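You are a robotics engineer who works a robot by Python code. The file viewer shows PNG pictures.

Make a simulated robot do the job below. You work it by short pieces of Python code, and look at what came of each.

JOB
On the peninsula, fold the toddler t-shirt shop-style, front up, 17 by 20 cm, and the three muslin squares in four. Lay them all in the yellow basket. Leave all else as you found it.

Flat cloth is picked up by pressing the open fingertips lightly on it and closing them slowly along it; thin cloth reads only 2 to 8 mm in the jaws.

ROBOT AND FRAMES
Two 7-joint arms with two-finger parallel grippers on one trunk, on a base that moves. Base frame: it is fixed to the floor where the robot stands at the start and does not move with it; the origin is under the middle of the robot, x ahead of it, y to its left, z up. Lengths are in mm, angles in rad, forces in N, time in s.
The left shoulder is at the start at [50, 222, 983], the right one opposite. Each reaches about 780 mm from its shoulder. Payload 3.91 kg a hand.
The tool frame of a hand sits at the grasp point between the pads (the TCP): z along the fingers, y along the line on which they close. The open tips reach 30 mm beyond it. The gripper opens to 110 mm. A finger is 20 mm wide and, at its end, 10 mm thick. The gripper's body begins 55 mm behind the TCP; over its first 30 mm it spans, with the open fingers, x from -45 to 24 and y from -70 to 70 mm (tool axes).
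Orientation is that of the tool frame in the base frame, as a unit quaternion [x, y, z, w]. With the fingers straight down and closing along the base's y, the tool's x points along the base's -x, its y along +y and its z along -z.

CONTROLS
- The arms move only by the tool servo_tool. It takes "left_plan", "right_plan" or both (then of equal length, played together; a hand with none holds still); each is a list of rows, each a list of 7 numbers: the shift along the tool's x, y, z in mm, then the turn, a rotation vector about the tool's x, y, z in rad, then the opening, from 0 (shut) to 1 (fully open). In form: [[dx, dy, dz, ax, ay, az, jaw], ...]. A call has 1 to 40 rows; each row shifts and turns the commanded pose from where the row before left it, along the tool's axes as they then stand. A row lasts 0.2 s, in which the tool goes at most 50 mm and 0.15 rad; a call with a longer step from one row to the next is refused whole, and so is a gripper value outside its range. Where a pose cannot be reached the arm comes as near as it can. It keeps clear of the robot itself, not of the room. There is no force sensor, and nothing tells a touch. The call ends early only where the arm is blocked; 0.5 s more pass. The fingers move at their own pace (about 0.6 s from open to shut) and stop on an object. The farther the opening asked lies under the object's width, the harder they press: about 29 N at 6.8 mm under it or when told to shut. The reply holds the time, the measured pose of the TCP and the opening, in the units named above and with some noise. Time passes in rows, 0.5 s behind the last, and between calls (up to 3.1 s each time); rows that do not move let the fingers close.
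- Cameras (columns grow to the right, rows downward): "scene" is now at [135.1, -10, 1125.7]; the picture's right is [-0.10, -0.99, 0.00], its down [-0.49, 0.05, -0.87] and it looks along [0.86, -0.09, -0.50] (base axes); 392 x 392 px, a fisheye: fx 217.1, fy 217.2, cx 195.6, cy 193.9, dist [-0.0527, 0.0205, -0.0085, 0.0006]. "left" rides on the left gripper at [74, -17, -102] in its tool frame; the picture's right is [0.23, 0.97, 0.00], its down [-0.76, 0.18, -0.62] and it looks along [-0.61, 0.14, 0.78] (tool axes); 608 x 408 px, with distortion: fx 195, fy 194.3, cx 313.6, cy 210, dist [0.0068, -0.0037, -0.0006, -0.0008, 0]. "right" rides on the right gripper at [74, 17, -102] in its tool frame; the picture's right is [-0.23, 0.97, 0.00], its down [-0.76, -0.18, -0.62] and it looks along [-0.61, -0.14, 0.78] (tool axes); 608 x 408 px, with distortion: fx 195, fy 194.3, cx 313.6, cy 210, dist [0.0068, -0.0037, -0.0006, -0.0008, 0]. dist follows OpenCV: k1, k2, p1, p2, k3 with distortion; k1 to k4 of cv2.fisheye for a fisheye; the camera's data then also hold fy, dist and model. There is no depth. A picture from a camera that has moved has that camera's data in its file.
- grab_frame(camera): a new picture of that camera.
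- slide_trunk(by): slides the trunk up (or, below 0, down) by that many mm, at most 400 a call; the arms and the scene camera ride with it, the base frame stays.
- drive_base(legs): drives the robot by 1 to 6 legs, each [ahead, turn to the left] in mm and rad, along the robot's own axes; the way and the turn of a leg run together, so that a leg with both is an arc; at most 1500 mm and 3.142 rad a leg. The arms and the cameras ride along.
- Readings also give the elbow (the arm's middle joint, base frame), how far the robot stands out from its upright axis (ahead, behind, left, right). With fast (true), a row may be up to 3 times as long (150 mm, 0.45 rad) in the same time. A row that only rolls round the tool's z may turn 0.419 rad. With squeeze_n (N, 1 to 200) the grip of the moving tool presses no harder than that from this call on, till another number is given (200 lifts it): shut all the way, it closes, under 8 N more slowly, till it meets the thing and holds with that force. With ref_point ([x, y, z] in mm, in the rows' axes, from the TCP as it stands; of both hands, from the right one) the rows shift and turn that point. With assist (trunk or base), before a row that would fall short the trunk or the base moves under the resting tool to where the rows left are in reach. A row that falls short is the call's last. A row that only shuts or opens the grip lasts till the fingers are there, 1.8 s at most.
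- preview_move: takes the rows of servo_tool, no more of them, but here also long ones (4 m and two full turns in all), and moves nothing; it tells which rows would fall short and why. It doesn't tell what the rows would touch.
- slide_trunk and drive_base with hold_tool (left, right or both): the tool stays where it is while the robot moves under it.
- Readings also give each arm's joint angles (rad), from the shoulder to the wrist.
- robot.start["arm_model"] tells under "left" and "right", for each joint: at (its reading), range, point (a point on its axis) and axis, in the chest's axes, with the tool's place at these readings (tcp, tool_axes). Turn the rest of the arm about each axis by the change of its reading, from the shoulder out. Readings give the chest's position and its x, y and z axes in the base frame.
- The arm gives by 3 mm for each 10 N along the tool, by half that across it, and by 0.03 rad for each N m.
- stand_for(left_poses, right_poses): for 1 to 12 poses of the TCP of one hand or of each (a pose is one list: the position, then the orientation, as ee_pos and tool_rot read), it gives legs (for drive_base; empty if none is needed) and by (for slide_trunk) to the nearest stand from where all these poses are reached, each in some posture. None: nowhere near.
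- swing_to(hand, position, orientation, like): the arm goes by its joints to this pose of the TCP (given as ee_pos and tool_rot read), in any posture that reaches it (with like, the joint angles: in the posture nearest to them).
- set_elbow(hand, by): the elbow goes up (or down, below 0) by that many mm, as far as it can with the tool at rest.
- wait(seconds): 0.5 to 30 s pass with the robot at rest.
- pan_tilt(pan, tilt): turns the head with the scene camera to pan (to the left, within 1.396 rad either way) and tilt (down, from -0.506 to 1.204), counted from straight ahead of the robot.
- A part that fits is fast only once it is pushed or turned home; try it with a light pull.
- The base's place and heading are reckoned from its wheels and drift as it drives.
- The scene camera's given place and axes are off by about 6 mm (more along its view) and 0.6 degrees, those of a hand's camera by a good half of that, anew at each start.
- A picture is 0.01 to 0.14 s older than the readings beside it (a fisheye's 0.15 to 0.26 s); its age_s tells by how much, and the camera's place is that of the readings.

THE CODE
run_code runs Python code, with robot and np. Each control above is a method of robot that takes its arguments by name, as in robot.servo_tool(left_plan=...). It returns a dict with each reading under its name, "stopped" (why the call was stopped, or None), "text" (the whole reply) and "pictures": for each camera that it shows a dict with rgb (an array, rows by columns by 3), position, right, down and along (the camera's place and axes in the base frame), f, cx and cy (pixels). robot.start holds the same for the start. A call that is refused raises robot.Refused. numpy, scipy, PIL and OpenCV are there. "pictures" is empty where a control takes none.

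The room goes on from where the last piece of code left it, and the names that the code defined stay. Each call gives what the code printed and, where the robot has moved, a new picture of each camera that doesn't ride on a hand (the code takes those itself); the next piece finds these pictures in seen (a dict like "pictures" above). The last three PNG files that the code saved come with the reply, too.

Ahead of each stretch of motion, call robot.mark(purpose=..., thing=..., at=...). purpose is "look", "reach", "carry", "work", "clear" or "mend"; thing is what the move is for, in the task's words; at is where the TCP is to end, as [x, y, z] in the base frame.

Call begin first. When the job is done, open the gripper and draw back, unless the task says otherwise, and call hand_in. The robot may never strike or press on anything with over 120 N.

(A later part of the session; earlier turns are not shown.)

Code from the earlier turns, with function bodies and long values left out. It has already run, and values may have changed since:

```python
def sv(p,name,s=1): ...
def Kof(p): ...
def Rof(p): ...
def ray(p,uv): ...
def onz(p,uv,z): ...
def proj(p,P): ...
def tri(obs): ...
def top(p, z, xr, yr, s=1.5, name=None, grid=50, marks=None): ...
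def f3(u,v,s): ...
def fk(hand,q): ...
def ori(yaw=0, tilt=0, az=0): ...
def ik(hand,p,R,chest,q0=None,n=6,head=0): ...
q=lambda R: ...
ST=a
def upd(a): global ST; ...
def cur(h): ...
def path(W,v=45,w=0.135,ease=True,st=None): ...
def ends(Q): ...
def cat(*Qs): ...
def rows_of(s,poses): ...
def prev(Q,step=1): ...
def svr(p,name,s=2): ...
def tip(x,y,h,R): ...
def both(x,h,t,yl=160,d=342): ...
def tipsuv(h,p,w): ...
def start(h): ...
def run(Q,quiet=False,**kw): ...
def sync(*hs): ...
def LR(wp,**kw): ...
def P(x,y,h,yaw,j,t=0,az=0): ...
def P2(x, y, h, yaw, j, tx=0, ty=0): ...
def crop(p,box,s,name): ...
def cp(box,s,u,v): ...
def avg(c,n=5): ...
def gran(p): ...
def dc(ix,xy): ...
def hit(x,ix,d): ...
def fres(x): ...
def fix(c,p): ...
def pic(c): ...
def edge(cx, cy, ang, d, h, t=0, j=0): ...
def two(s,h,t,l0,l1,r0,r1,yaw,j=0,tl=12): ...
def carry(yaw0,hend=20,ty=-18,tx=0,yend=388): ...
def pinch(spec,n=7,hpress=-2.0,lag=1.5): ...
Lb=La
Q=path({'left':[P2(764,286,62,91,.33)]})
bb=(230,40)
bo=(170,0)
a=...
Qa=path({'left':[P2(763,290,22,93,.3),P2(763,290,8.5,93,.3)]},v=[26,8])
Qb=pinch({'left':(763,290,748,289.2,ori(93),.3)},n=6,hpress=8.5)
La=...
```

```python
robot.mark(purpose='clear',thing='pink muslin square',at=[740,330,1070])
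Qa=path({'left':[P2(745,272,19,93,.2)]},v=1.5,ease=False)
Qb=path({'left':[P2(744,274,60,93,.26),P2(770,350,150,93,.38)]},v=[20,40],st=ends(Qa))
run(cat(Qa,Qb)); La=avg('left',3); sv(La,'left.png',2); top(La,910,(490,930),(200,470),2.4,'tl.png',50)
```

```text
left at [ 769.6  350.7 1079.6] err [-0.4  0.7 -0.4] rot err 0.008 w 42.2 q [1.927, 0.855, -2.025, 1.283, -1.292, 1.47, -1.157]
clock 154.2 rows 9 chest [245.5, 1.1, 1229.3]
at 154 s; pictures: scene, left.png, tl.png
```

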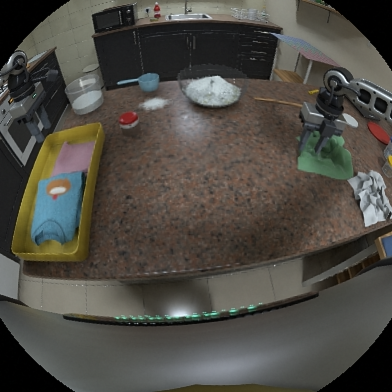

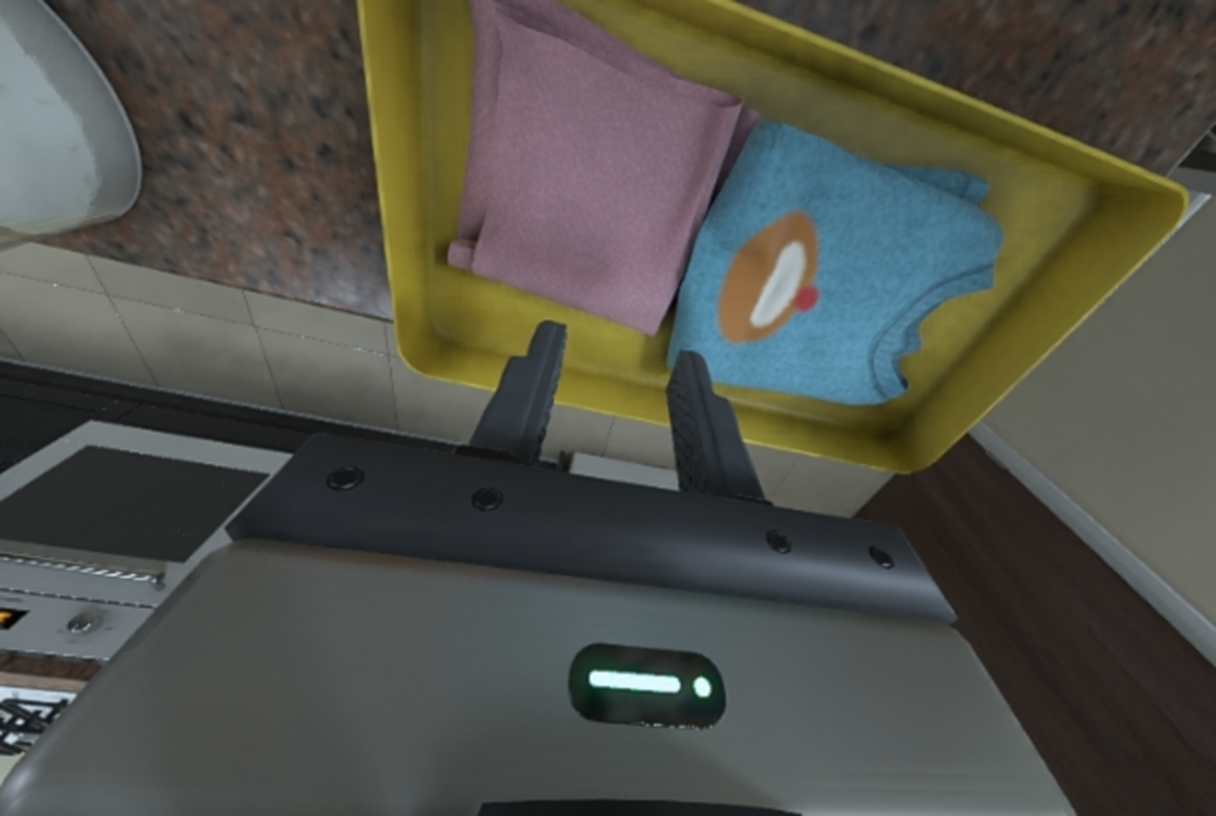

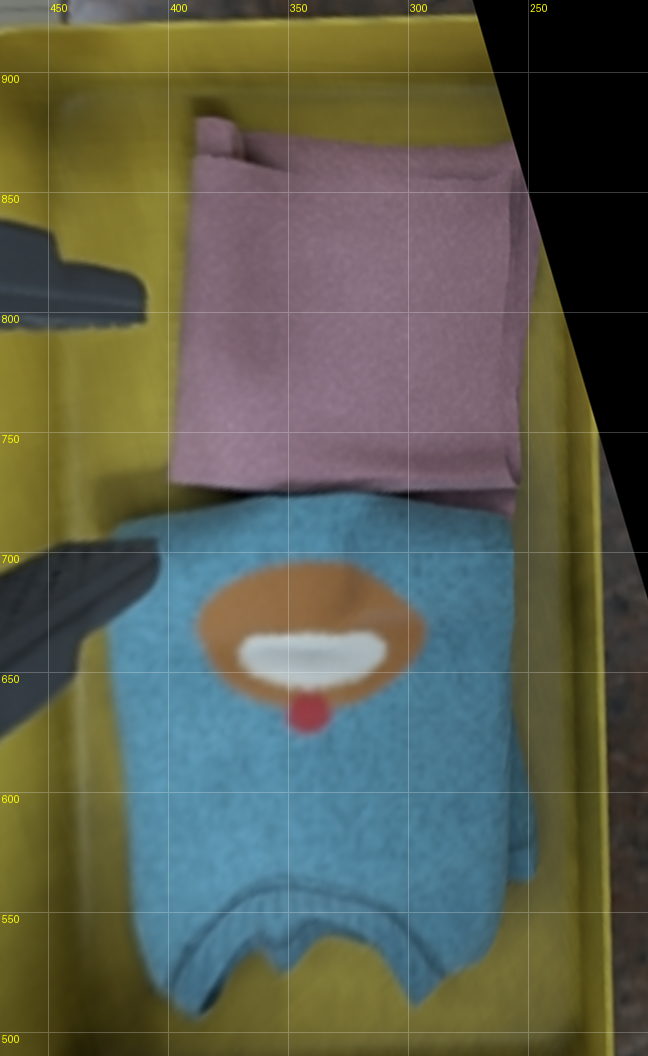

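```python
robot.mark(purpose='reach',thing='green muslin square',at=[696,-356,931])
Qa=path({'right':[P2(699,-342,12,-192,.38),P2(699,-342,-2,-192,.38)]},v=[38,8])
Qb=pinch({'right':(699,-342,696.5,-354,ori(-192),.38)},lag=1)
run(cat(Qa,Qb))
if ST['right_width']>1.2:
    robot.mark(purpose='carry',thing='green muslin square',at=[610,80,940])
    Q=path({'right':[P2(688,-305,35,-188,0,0,-6),P2(625,-30,35,-172,0,0,-15),P2(610,80,10,-172,0,0,-15)],
            'left':[P2(760,345,155,90,.38),P2(670,290,175,75,.38),P2(640,275,175,70,.38)]},v=[28,36,28])
    a=prev(Q)
    if 'every row' in a['text']:
        run(Q); S=avg('scene',3); top(S,903,(430,920),(-560,160),1.8,'ts.png',50); sv(pic('right'),'right.png',2)
```

```text
right at [ 698.7 -353.6  931. ] err [2.2 0.4 3.1] rot err 0.004 w 1.9 q [1.536, 1.07, -1.883, 1.59, -1.593, 1.227, 0.738]
clock 157.2 rows 14 chest [245.1, 1.6, 1229.3]
preview 16 rows, step 1 : every row is in reach
right at [610.4  87.4 937.8] err [ 0.4 -0.4 -1.2] rot err 0.005 w 1.9 q [1.466, -0.211, -1.834, 1.311, -1.623, 1.573, 1.398]
left at [ 639.4  275.9 1105. ] err [-0.6  0.9  0. ] rot err 0.001 w 42.2 q [2.087, 1.091, -1.974, 1.986, -1.333, 1.536, -1.073]
clock 160.8 rows 16 chest [245.6, 1.2, 1231.2]
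at 161 s; pictures: scene, ts.png, right.png
```

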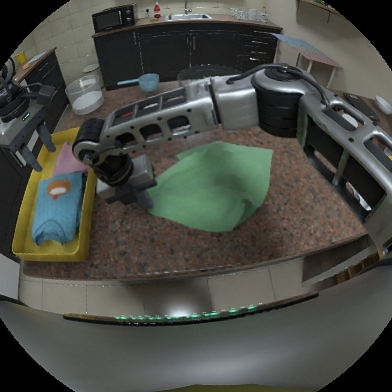

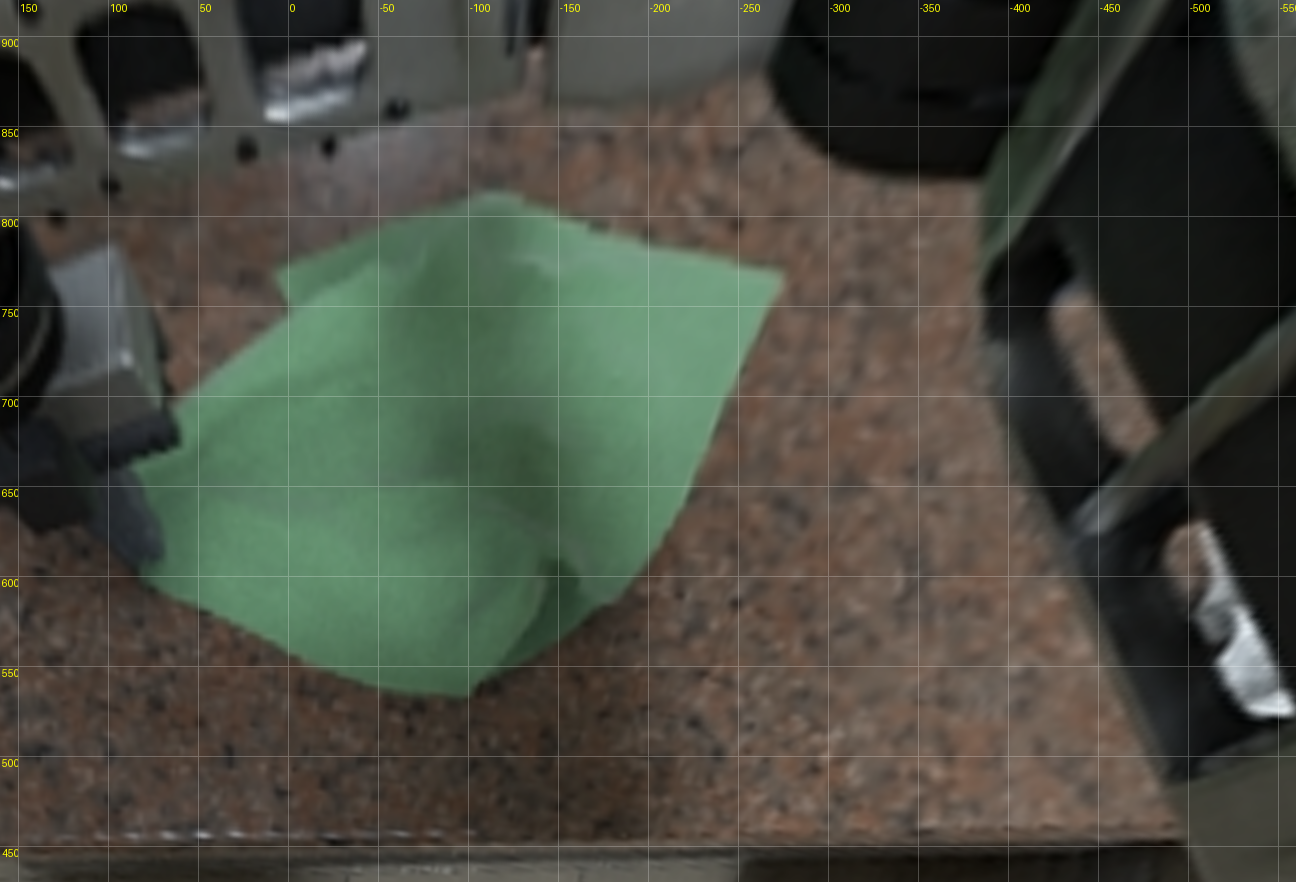

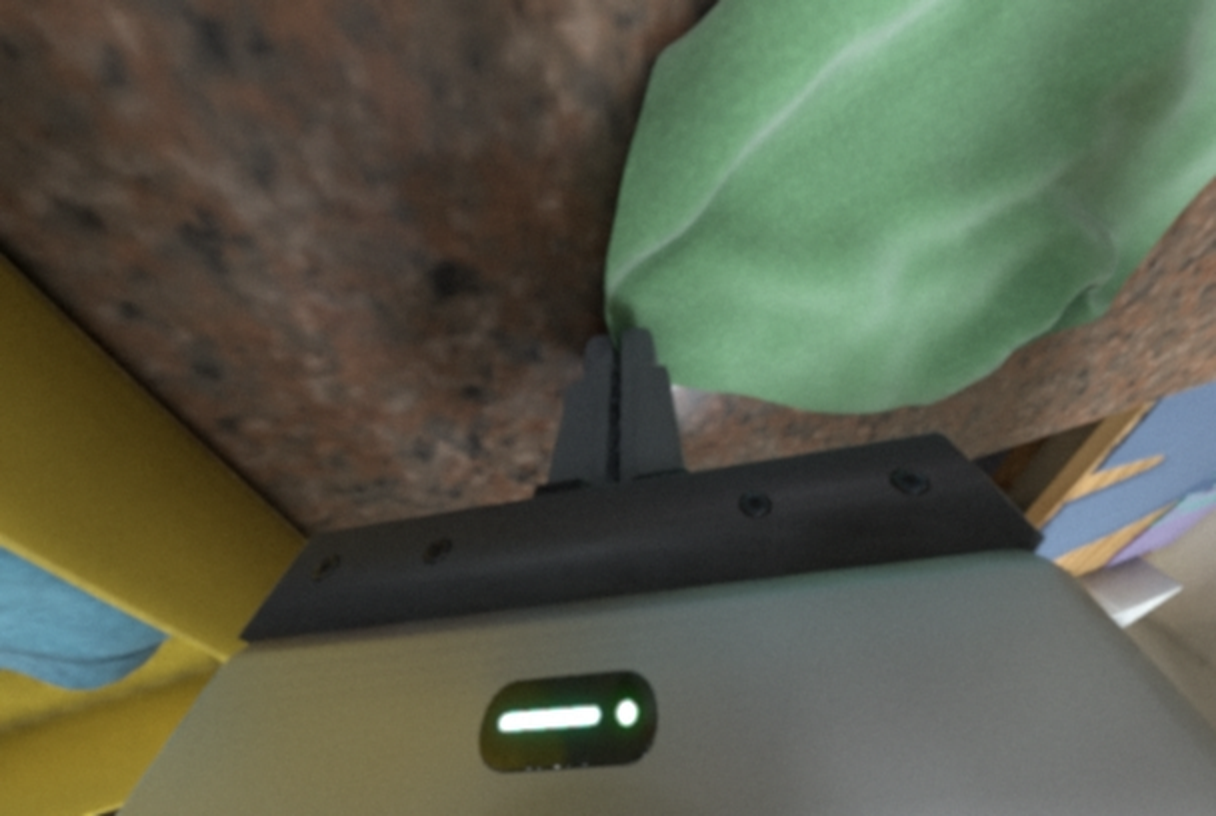

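```python
Q=path({'right':[P2(565,85,32,-160,0,-4,-10),P2(508,88,12,-148,0,-8,-8)]},v=24); a=prev(Q)
if 'every row' in a['text']:
    run(Q); S=avg('scene',3); top(S,903,(430,920),(-400,200),1.9,'ts.png',50); sv(pic('right'),'right.png',2)
```

```text
preview 6 rows, step 1 : every row is in reach
right at [512.9  91.5 940.8] err [ 0.7 -0.6 -0.6] rot err 0.003 w 1.9 q [1.414, -0.136, -1.782, 1.63, -1.573, 1.501, 1.225]
clock 162.5 rows 6 chest [245.6, 1.0, 1231.2]
at 163 s; pictures: scene, ts.png, right.png
```

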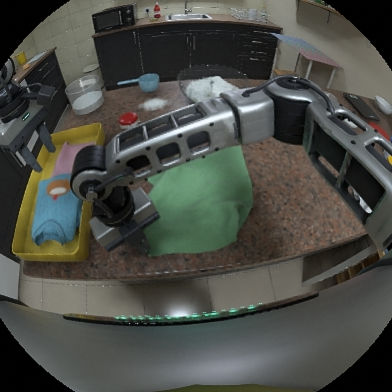

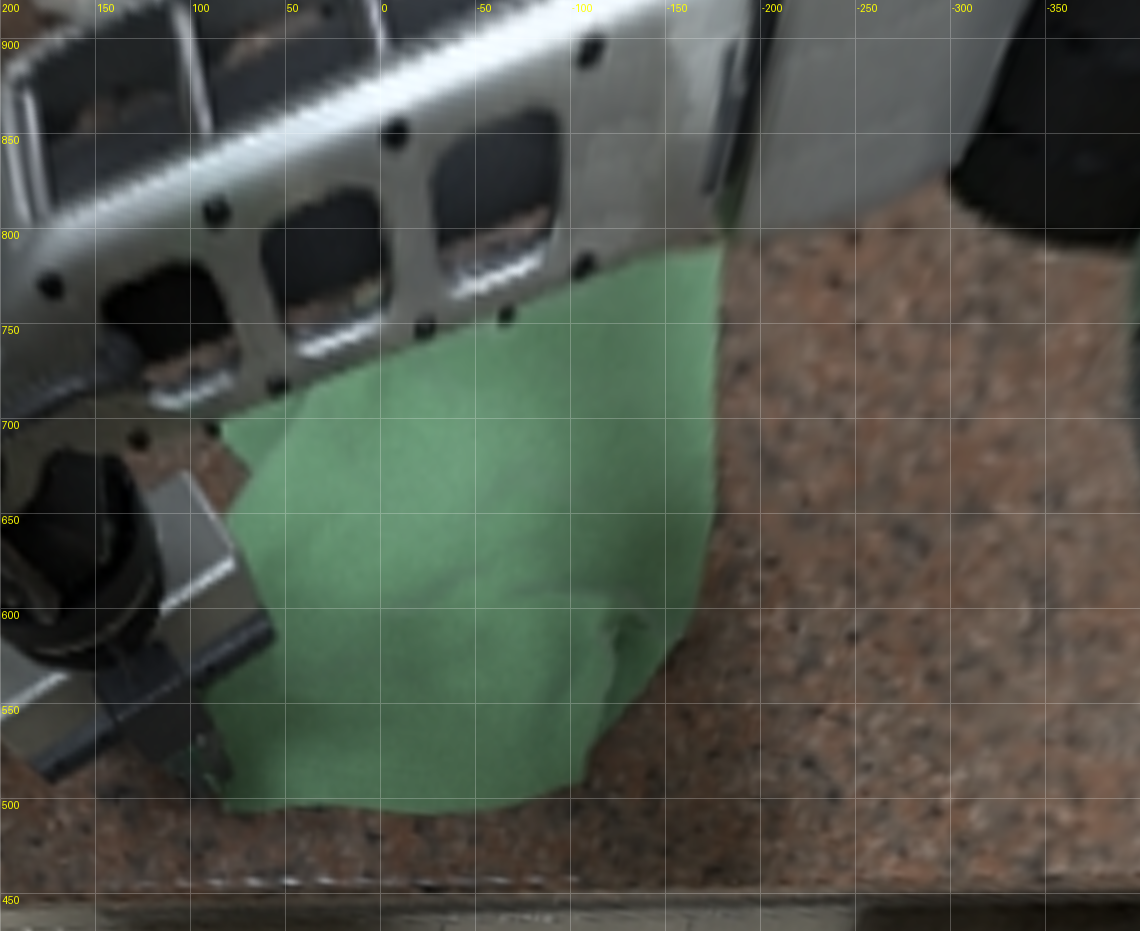

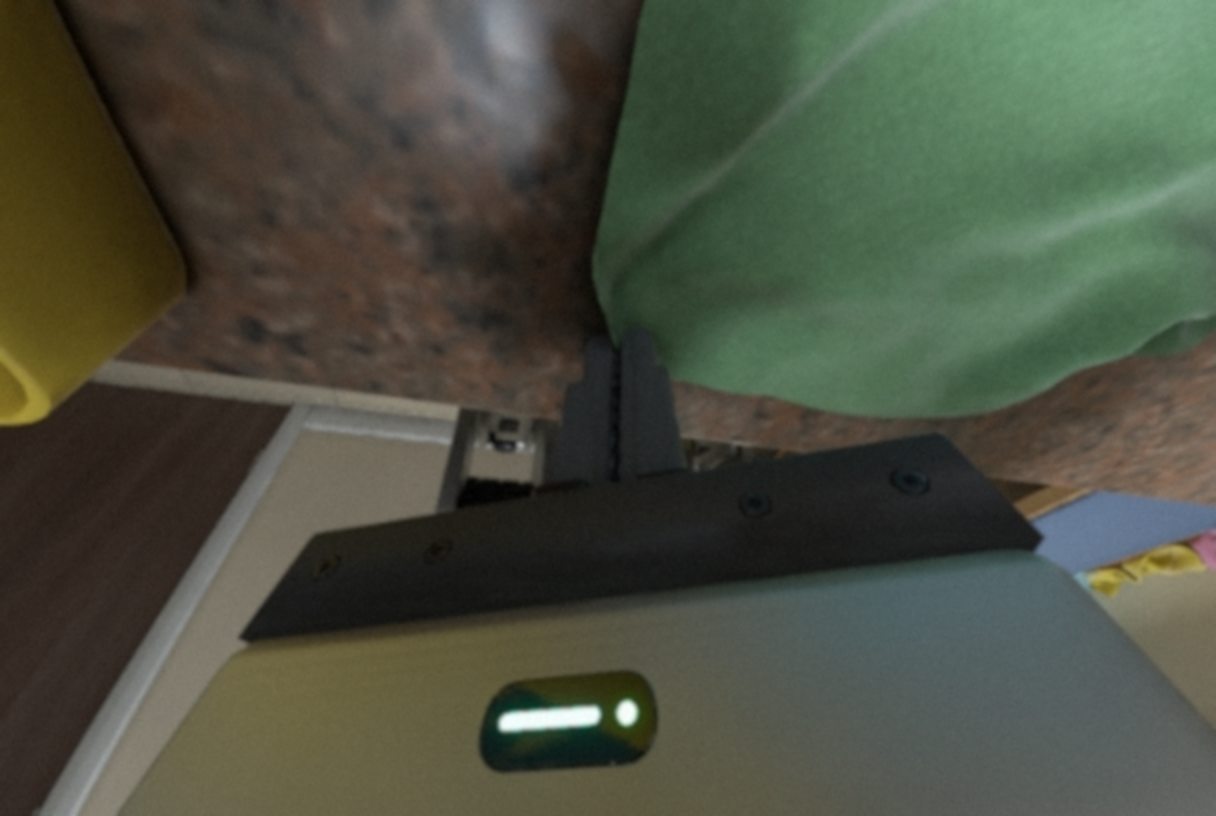

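```python
robot.mark(purpose='reach',thing='green muslin square',at=[775,-175,931])
Qa=path({'left':[P2(640,275,175,70,.38)],'right':[P2(506,91,14,-148,.3,-6,-6)]},v=1.8,w=.03,ease=False)
Qb=path({'left':[P2(645,272,172,78,.38),P2(670,215,150,98,.38),P2(698,74,80,120,.38)],
         'right':[P2(505,92,60,-145,.36,-2,-2),P2(620,-60,110,-115,.38),P2(790,-172,80,-82,.38)]},v=[26,45,45],st=ends(Qa))
Q=cat(Qa,Qb); a=prev(Q)
if 'every row' in a['text']:
    run(Q); S=avg('scene',3); La=pic('left'); Ra=pic('right')
    top(S,903,(430,900),(-300,200),2,'ts.png',50); top(La,903,(600,800),(-50,150),4,'tl.png',20); top(Ra,903,(680,880),(-260,-60),4,'tr.png',20)
```

```text
preview 17 rows, step 1 : every row is in reach
left at [ 696.7   74.4 1009.5] err [-1.3  0.4 -0.5] rot err 0.006 w 42.2 q [1.836, 0.377, -2.021, 1.635, -1.325, 1.218, 0.112]
right at [ 790.2 -172.9 1010.1] err [ 0.2 -0.9  0.1] rot err 0.007 w 41.1 q [1.548, 0.518, -1.634, 1.257, -1.567, 1.489, -0.97]
clock 166.5 rows 17 chest [245.6, 1.2, 1229.5]
at 166 s; pictures: scene, ts.png, tl.png, tr.png
```

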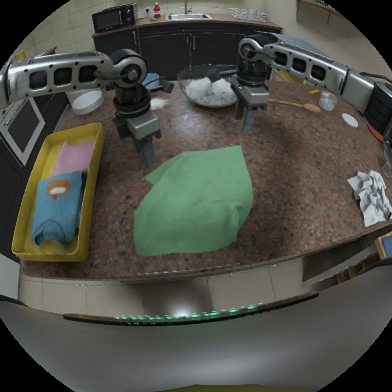

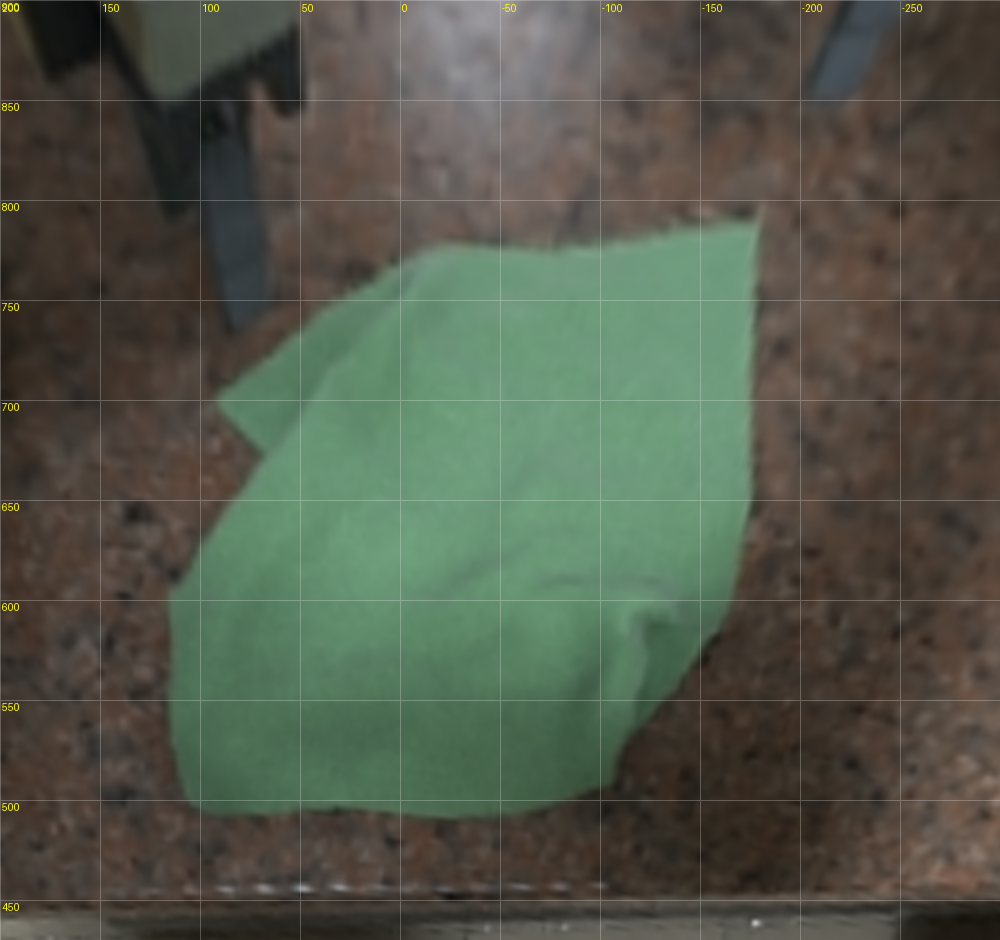

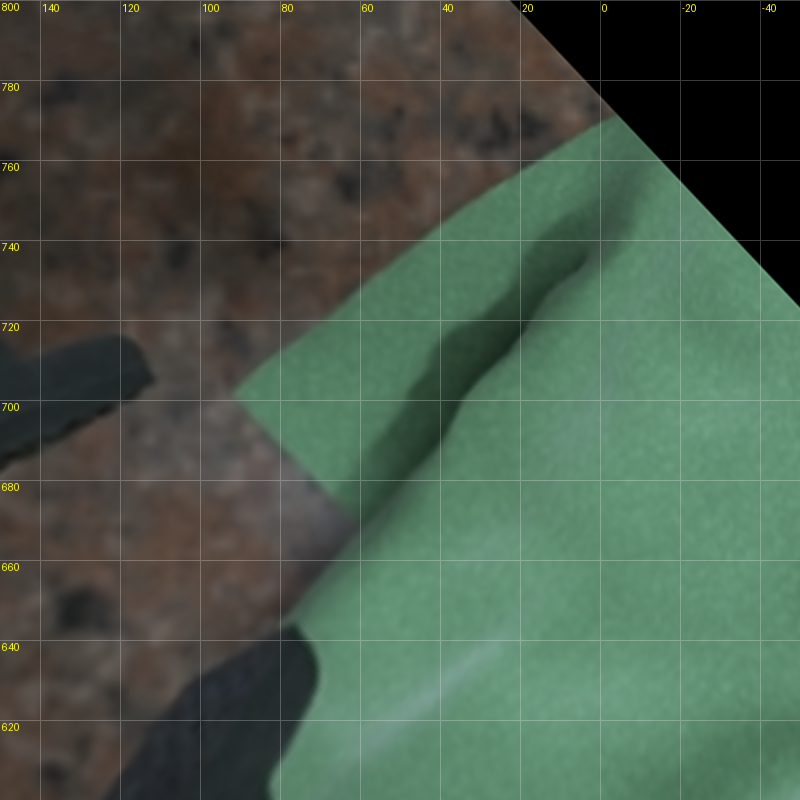

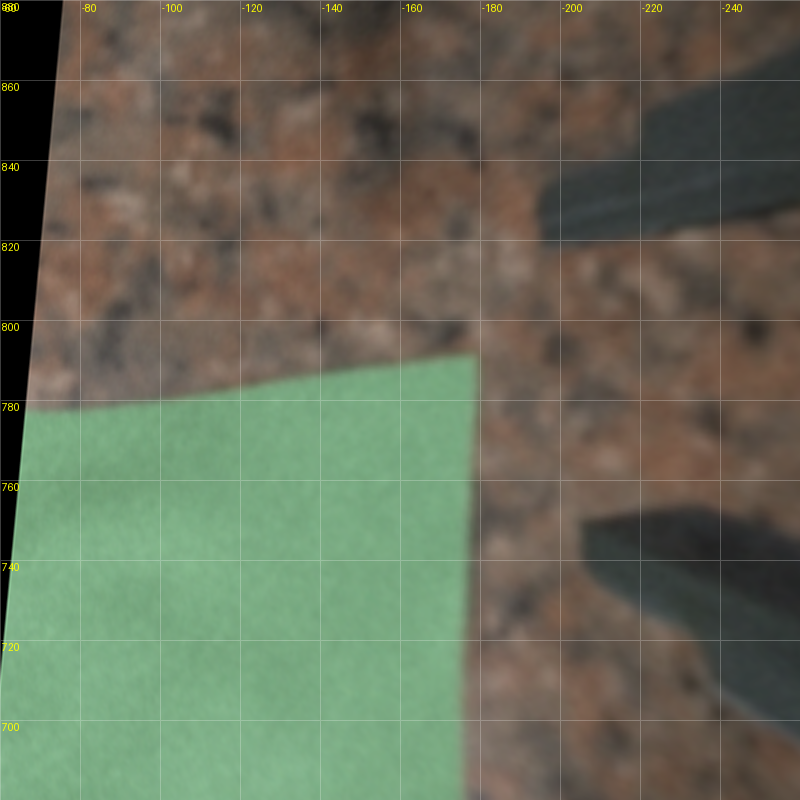

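```python
Qa=path({'left':[P2(706.2,77.8,14,130,.33),P2(706.2,77.8,-2.5,130,.33)],'right':[P2(783,-165.9,14,-82.5,.33),P2(783,-165.9,-2.5,-82.5,.33)]},v=[36,8])
Qb=pinch({'left':(706.2,77.8,694.5,68,ori(130),.33),'right':(783,-165.9,767.5,-168,ori(-82.5),.33)},n=7,hpress=-2.5,lag=1)
run(cat(Qa,Qb))
if ST['left_width']>1 and ST['right_width']>1:
    robot.mark(purpose='work',thing='green muslin square',at=[520,-169,1240])
    w1=(P2(690,75,80,120,0),P2(750,-172,80,-84,0))
    Q=LR([w1,edge(650,-40,6,264,215),edge(560,-35,0,268,315),edge(512,-35,0,268,312)],v=34)
    a=prev(Q)
    if 'every row' in a['text']:
        run(Q); S=pic('scene'); sv(S,'scene.png',3); sv(pic('left'),'left.png',2); sv(pic('right'),'right.png',2)
```

```text
left at [693.7  68.  931. ] err [-0.8  0.   3.6] rot err 0.007 w 0.0 q [1.689, 0.319, -2.098, 1.581, -1.454, 1.079, 0.337]
right at [ 769.1 -167.5  930.8] err [1.6 0.5 3.4] rot err 0.009 w 0.0 q [1.412, 0.527, -1.686, 1.309, -1.662, 1.346, -0.902]
clock 170.0 rows 14 chest [244.5, 1.3, 1229.5]
at 170 s; pictures: scene
```

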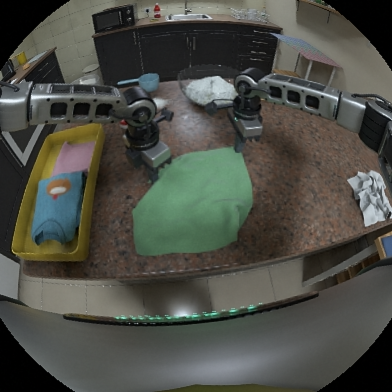

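```python
La=pic('left'); Ra=pic('right'); crop(La,(220,90,420,250),5,'c1.png'); crop(Ra,(220,90,420,250),5,'c2.png')
```

```text
at 170 s; pictures: c1.png, c2.png
```

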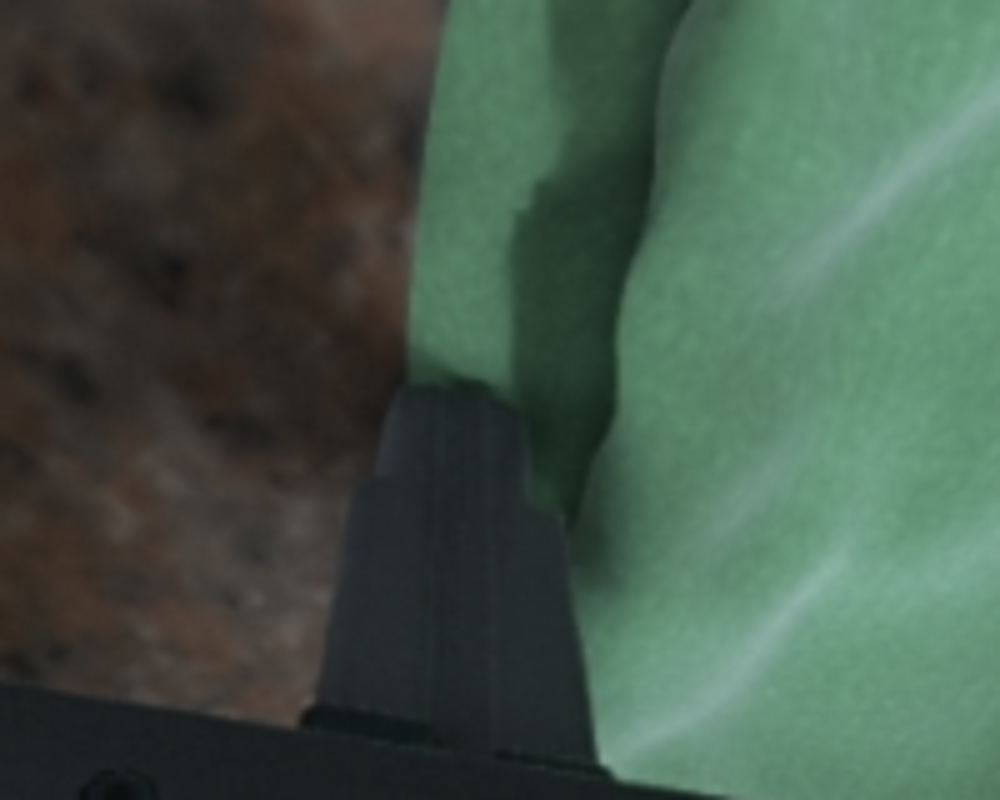

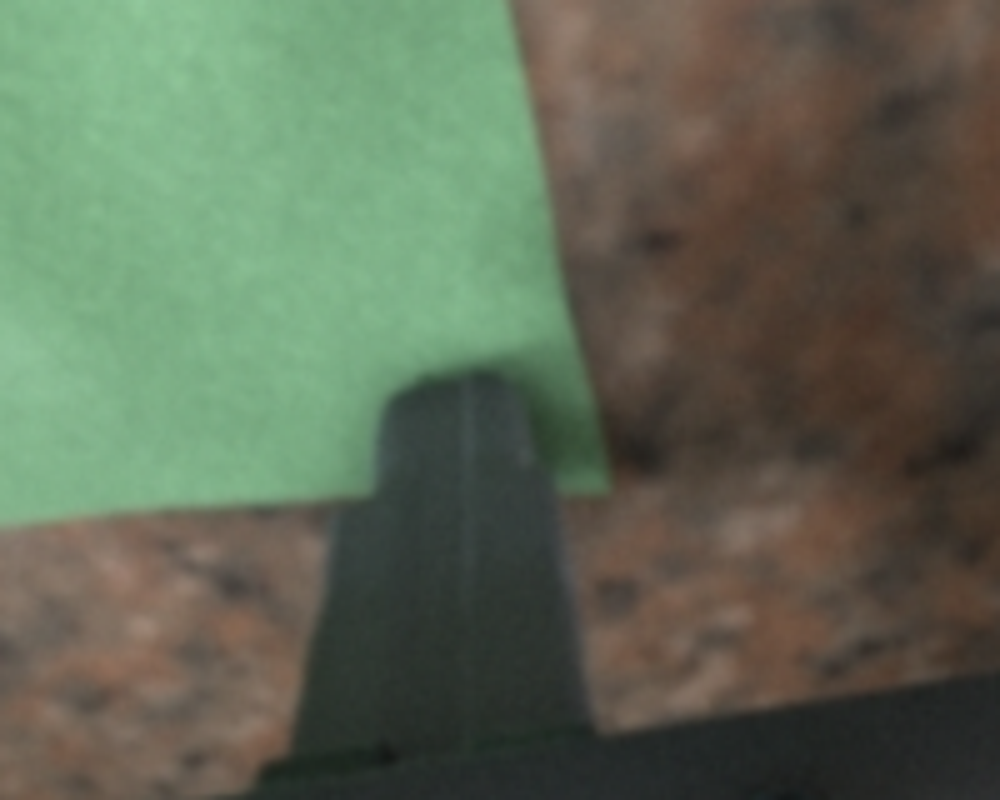

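```python
robot.mark(purpose='mend',thing='green muslin square',at=[760,-168,931])
nl=np.array([.766,.643]); c=np.array([694.5,68])+28*nl
Qa=path({'left':[P2(*c,-1.5,130,0)],'right':[P2(767.5,-168,14,-82.5,0)]},v=9)
Qb=path({'left':[P2(*c,10,130,0),P2(*c,22,130,.42)],'right':[P2(770,-167.5,18,-82.5,.2),P2(779,-166,22,-82.5,.42)]},v=8,st=ends(Qa),ease=False)
run(cat(Qa,Qb)); La=pic('left'); Ra=pic('right')
top(La,903,(620,820),(-20,180),4,'tl.png',20); top(Ra,903,(680,880),(-260,-60),4,'tr.png',20)
```

```text
left at [714.5  86.7 952. ] err [-1.4  0.7  0. ] rot err 0.007 w 45.9 q [1.733, 0.356, -2.094, 1.534, -1.379, 1.114, 0.218]
right at [ 779.5 -166.4  951.5] err [ 0.5 -0.4 -0.5] rot err 0.005 w 46.2 q [1.463, 0.506, -1.693, 1.272, -1.614, 1.377, -0.927]
clock 172.1 rows 8 chest [245.5, 1.1, 1229.3]
at 172 s; pictures: scene, tl.png, tr.png
```

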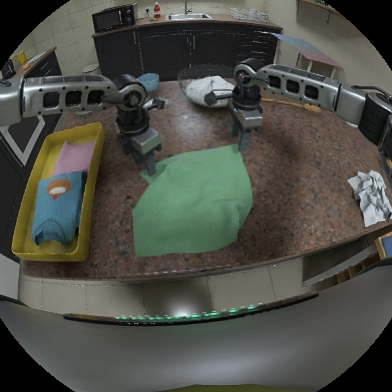

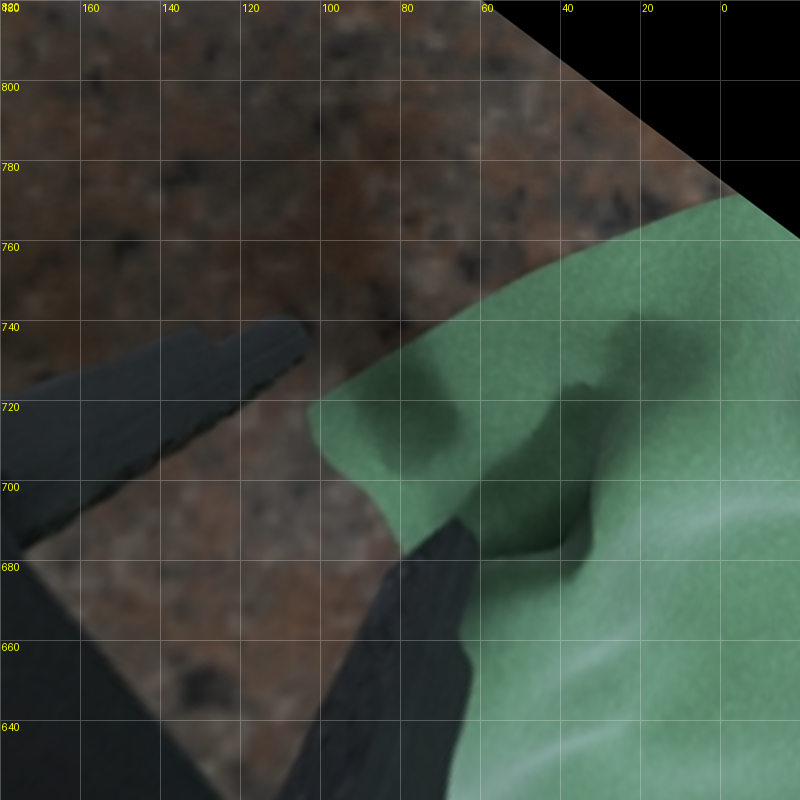

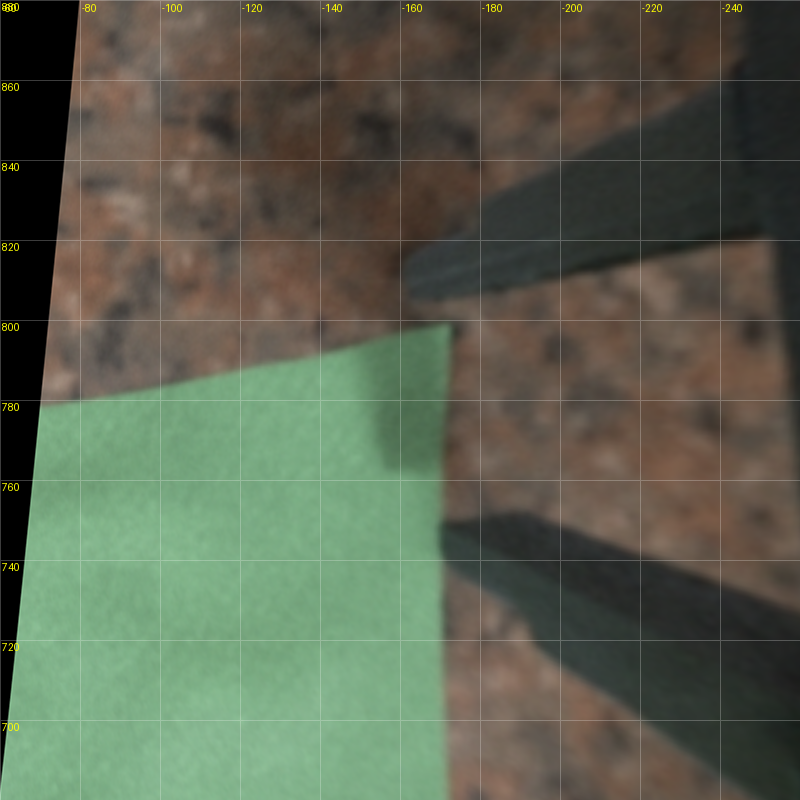

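```python
Qa=path({'left':[P2(717.3,85.8,-2,123,.42)],'right':[P2(786,-159.5,-2,-79,.42)]},v=9)
Qb=pinch({'left':(717.3,85.8,705.5,78,ori(123),.42),'right':(786,-159.5,772,-162.3,ori(-79),.42)},n=7,hpress=-2,lag=0)
run(cat(Qa,Qb))
if ST['left_width']>1 and ST['right_width']>1:
    robot.mark(purpose='work',thing='green muslin square',at=[512,-169,1240])
    w1=(P2(700,82,80,116,0),P2(755,-168,80,-82,0))
    Q=LR([w1,edge(650,-40,6,264,215),edge(560,-35,0,268,312),edge(512,-35,0,268,308)],v=34)
    a=prev(Q)
    if 'every row' in a['text']:
        run(Q); S=pic('scene'); sv(S,'scene.png',3); sv(pic('left'),'left.png',2); sv(pic('right'),'right.png',2)
else:
    La=pic('left'); Ra=pic('right'); crop(La,(220,90,420,250),5,'c1.png'); crop(Ra,(220,90,420,250),5,'c2.png')
```

```text
left at [705.1  78.9 931. ] err [-0.4  0.9  3.1] rot err 0.006 w 7.0 q [1.689, 0.335, -2.105, 1.545, -1.429, 1.08, 0.148]
right at [ 774.1 -162.1  930.8] err [2.1 0.2 2.9] rot err 0.009 w 2.2 q [1.426, 0.504, -1.705, 1.281, -1.641, 1.332, -0.974]
clock 174.8 rows 13 chest [244.9, 1.3, 1229.4]
preview 14 rows, step 1 : every row is in reach
left at [ 511.2  101.1 1238.5] err [-0.8  2.1  0.5] rot err 0.003 w 1.9 q [2.368, 0.648, -1.625, 2.133, -0.803, 1.597, -0.089]
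right at [ 512.2 -169.9 1237. ] err [ 0.2 -0.9 -1. ] rot err 0.006 w 2.2 q [2.159, 0.895, -1.398, 2.217, -0.883, 1.82, -0.131]
clock 178.0 rows 14 chest [245.7, 1.1, 1228.7]
at 179 s; pictures: scene, scene.png, left.png, right.png
```

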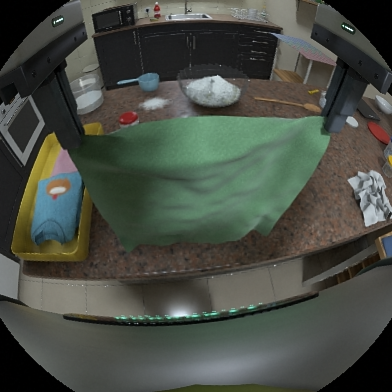

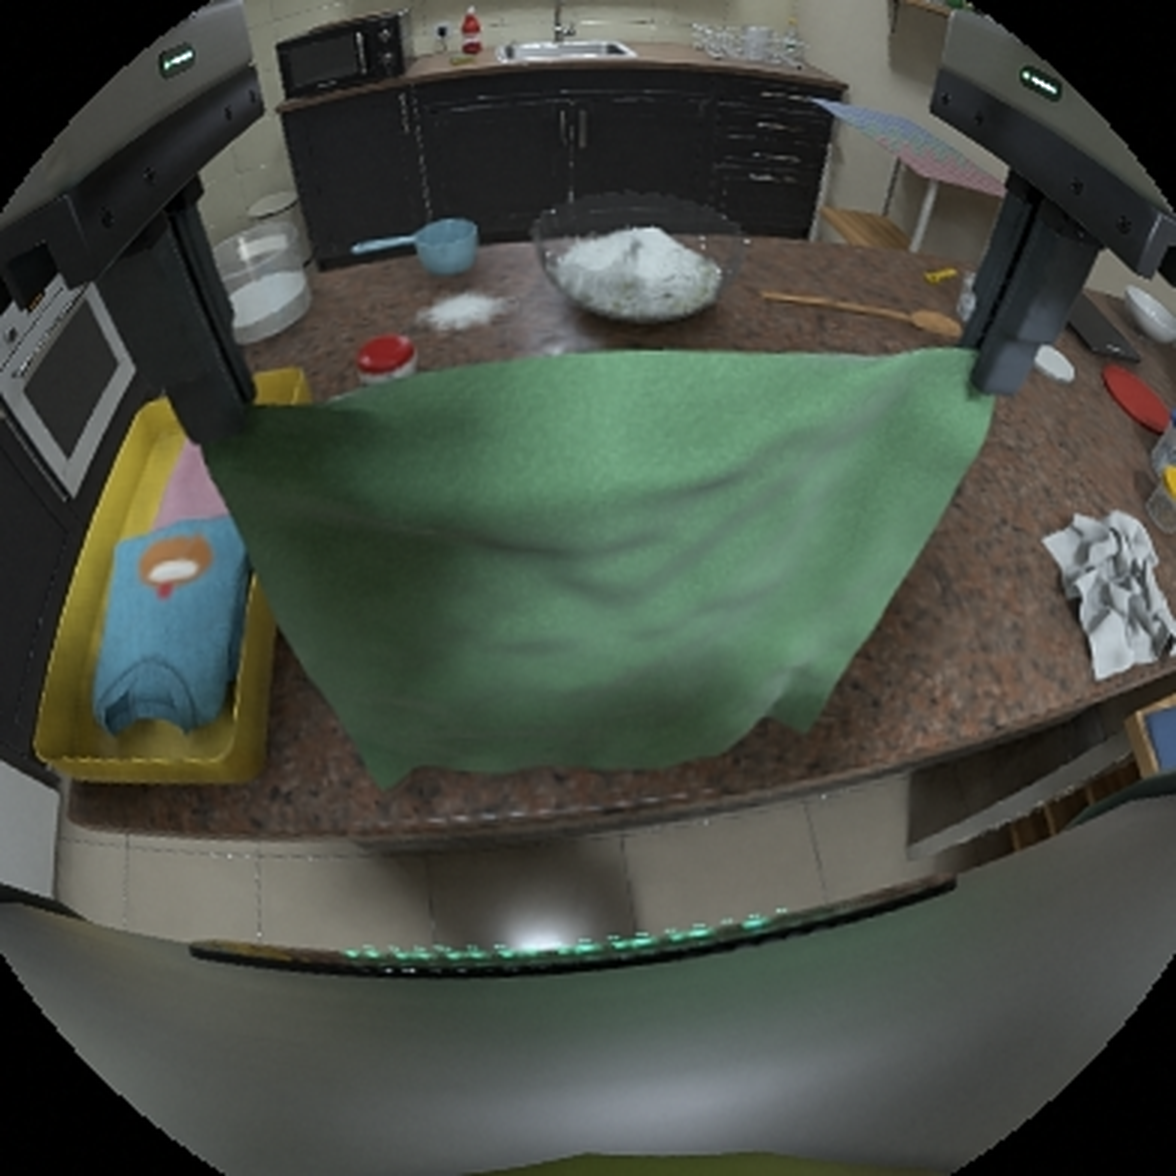

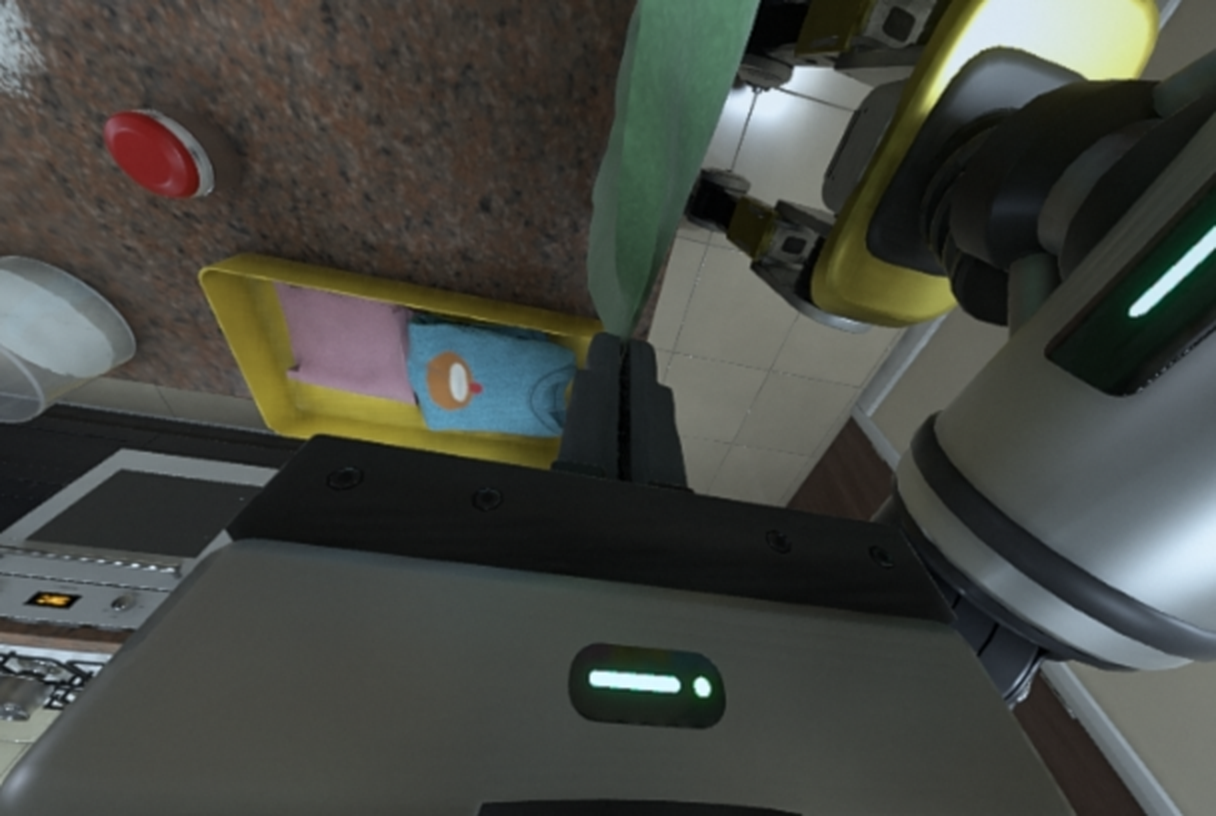

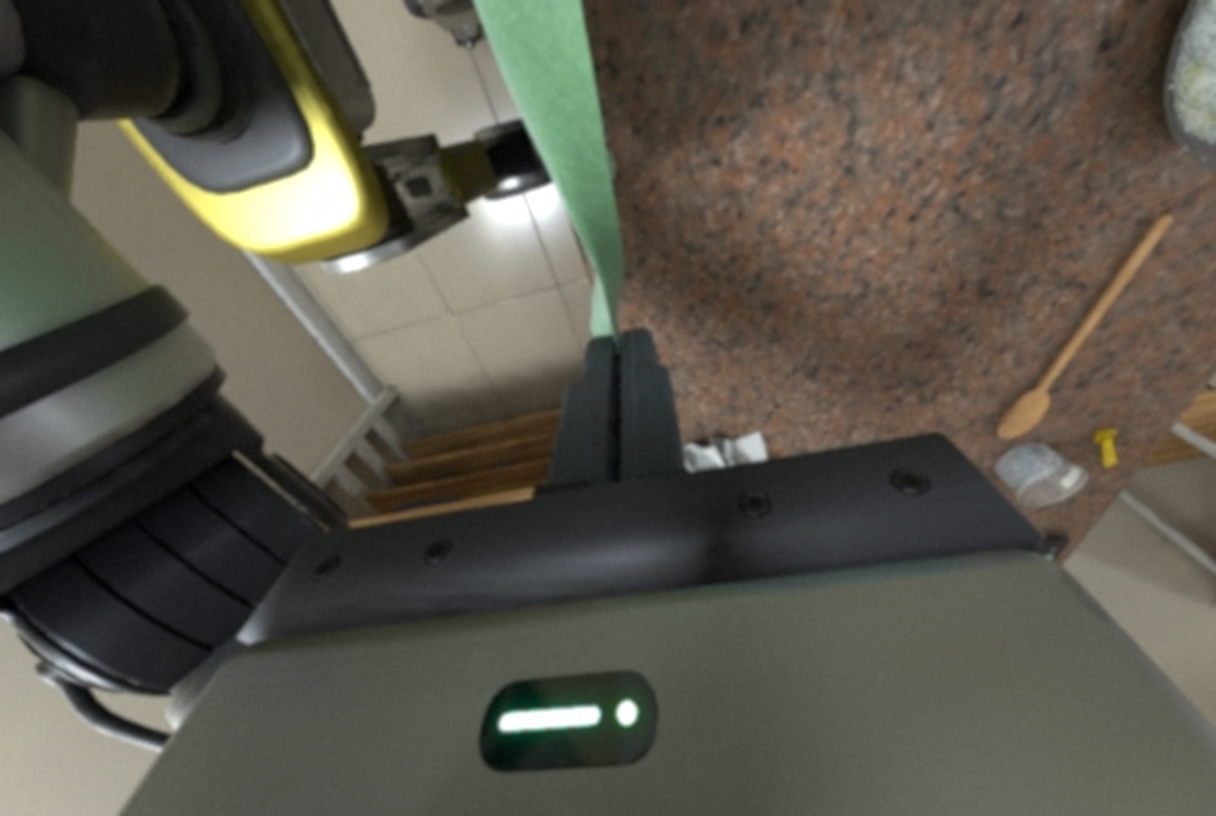

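```python
Q=LR([edge(522,-35,0,272,278),edge(650,-35,0,273,165,0),edge(780,-35,0,273,75,-4)],v=[22,28,26])
a=prev(Q)
if 'every row' in a['text']:
    run(Q); S=avg('scene',4); top(S,902,(480,860),(-260,200),2.4,'ts.png',20); La=pic('left'); Ra=pic('right'); top(La,902,(500,820),(-60,180),2.5,'tl.png',20); top(Ra,902,(500,820),(-250,-10),2.5,'tr.png',20)
```

```text
preview 15 rows, step 1 : every row is in reach
left at [ 781.1  102.1 1004.2] err [-1.   0.6 -0.7] rot err 0.008 w 1.9 q [1.695, 0.295, -1.932, 1.147, -1.267, 1.374, -0.789]
right at [ 782.9 -171.9 1003.6] err [ 0.8 -0.4 -1.3] rot err 0.004 w 2.2 q [1.583, 0.492, -1.719, 1.215, -1.466, 1.489, -0.86]
clock 184.8 rows 15 chest [245.7, 1.0, 1229.5]
at 185 s; pictures: scene, ts.png, tl.png, tr.png
```

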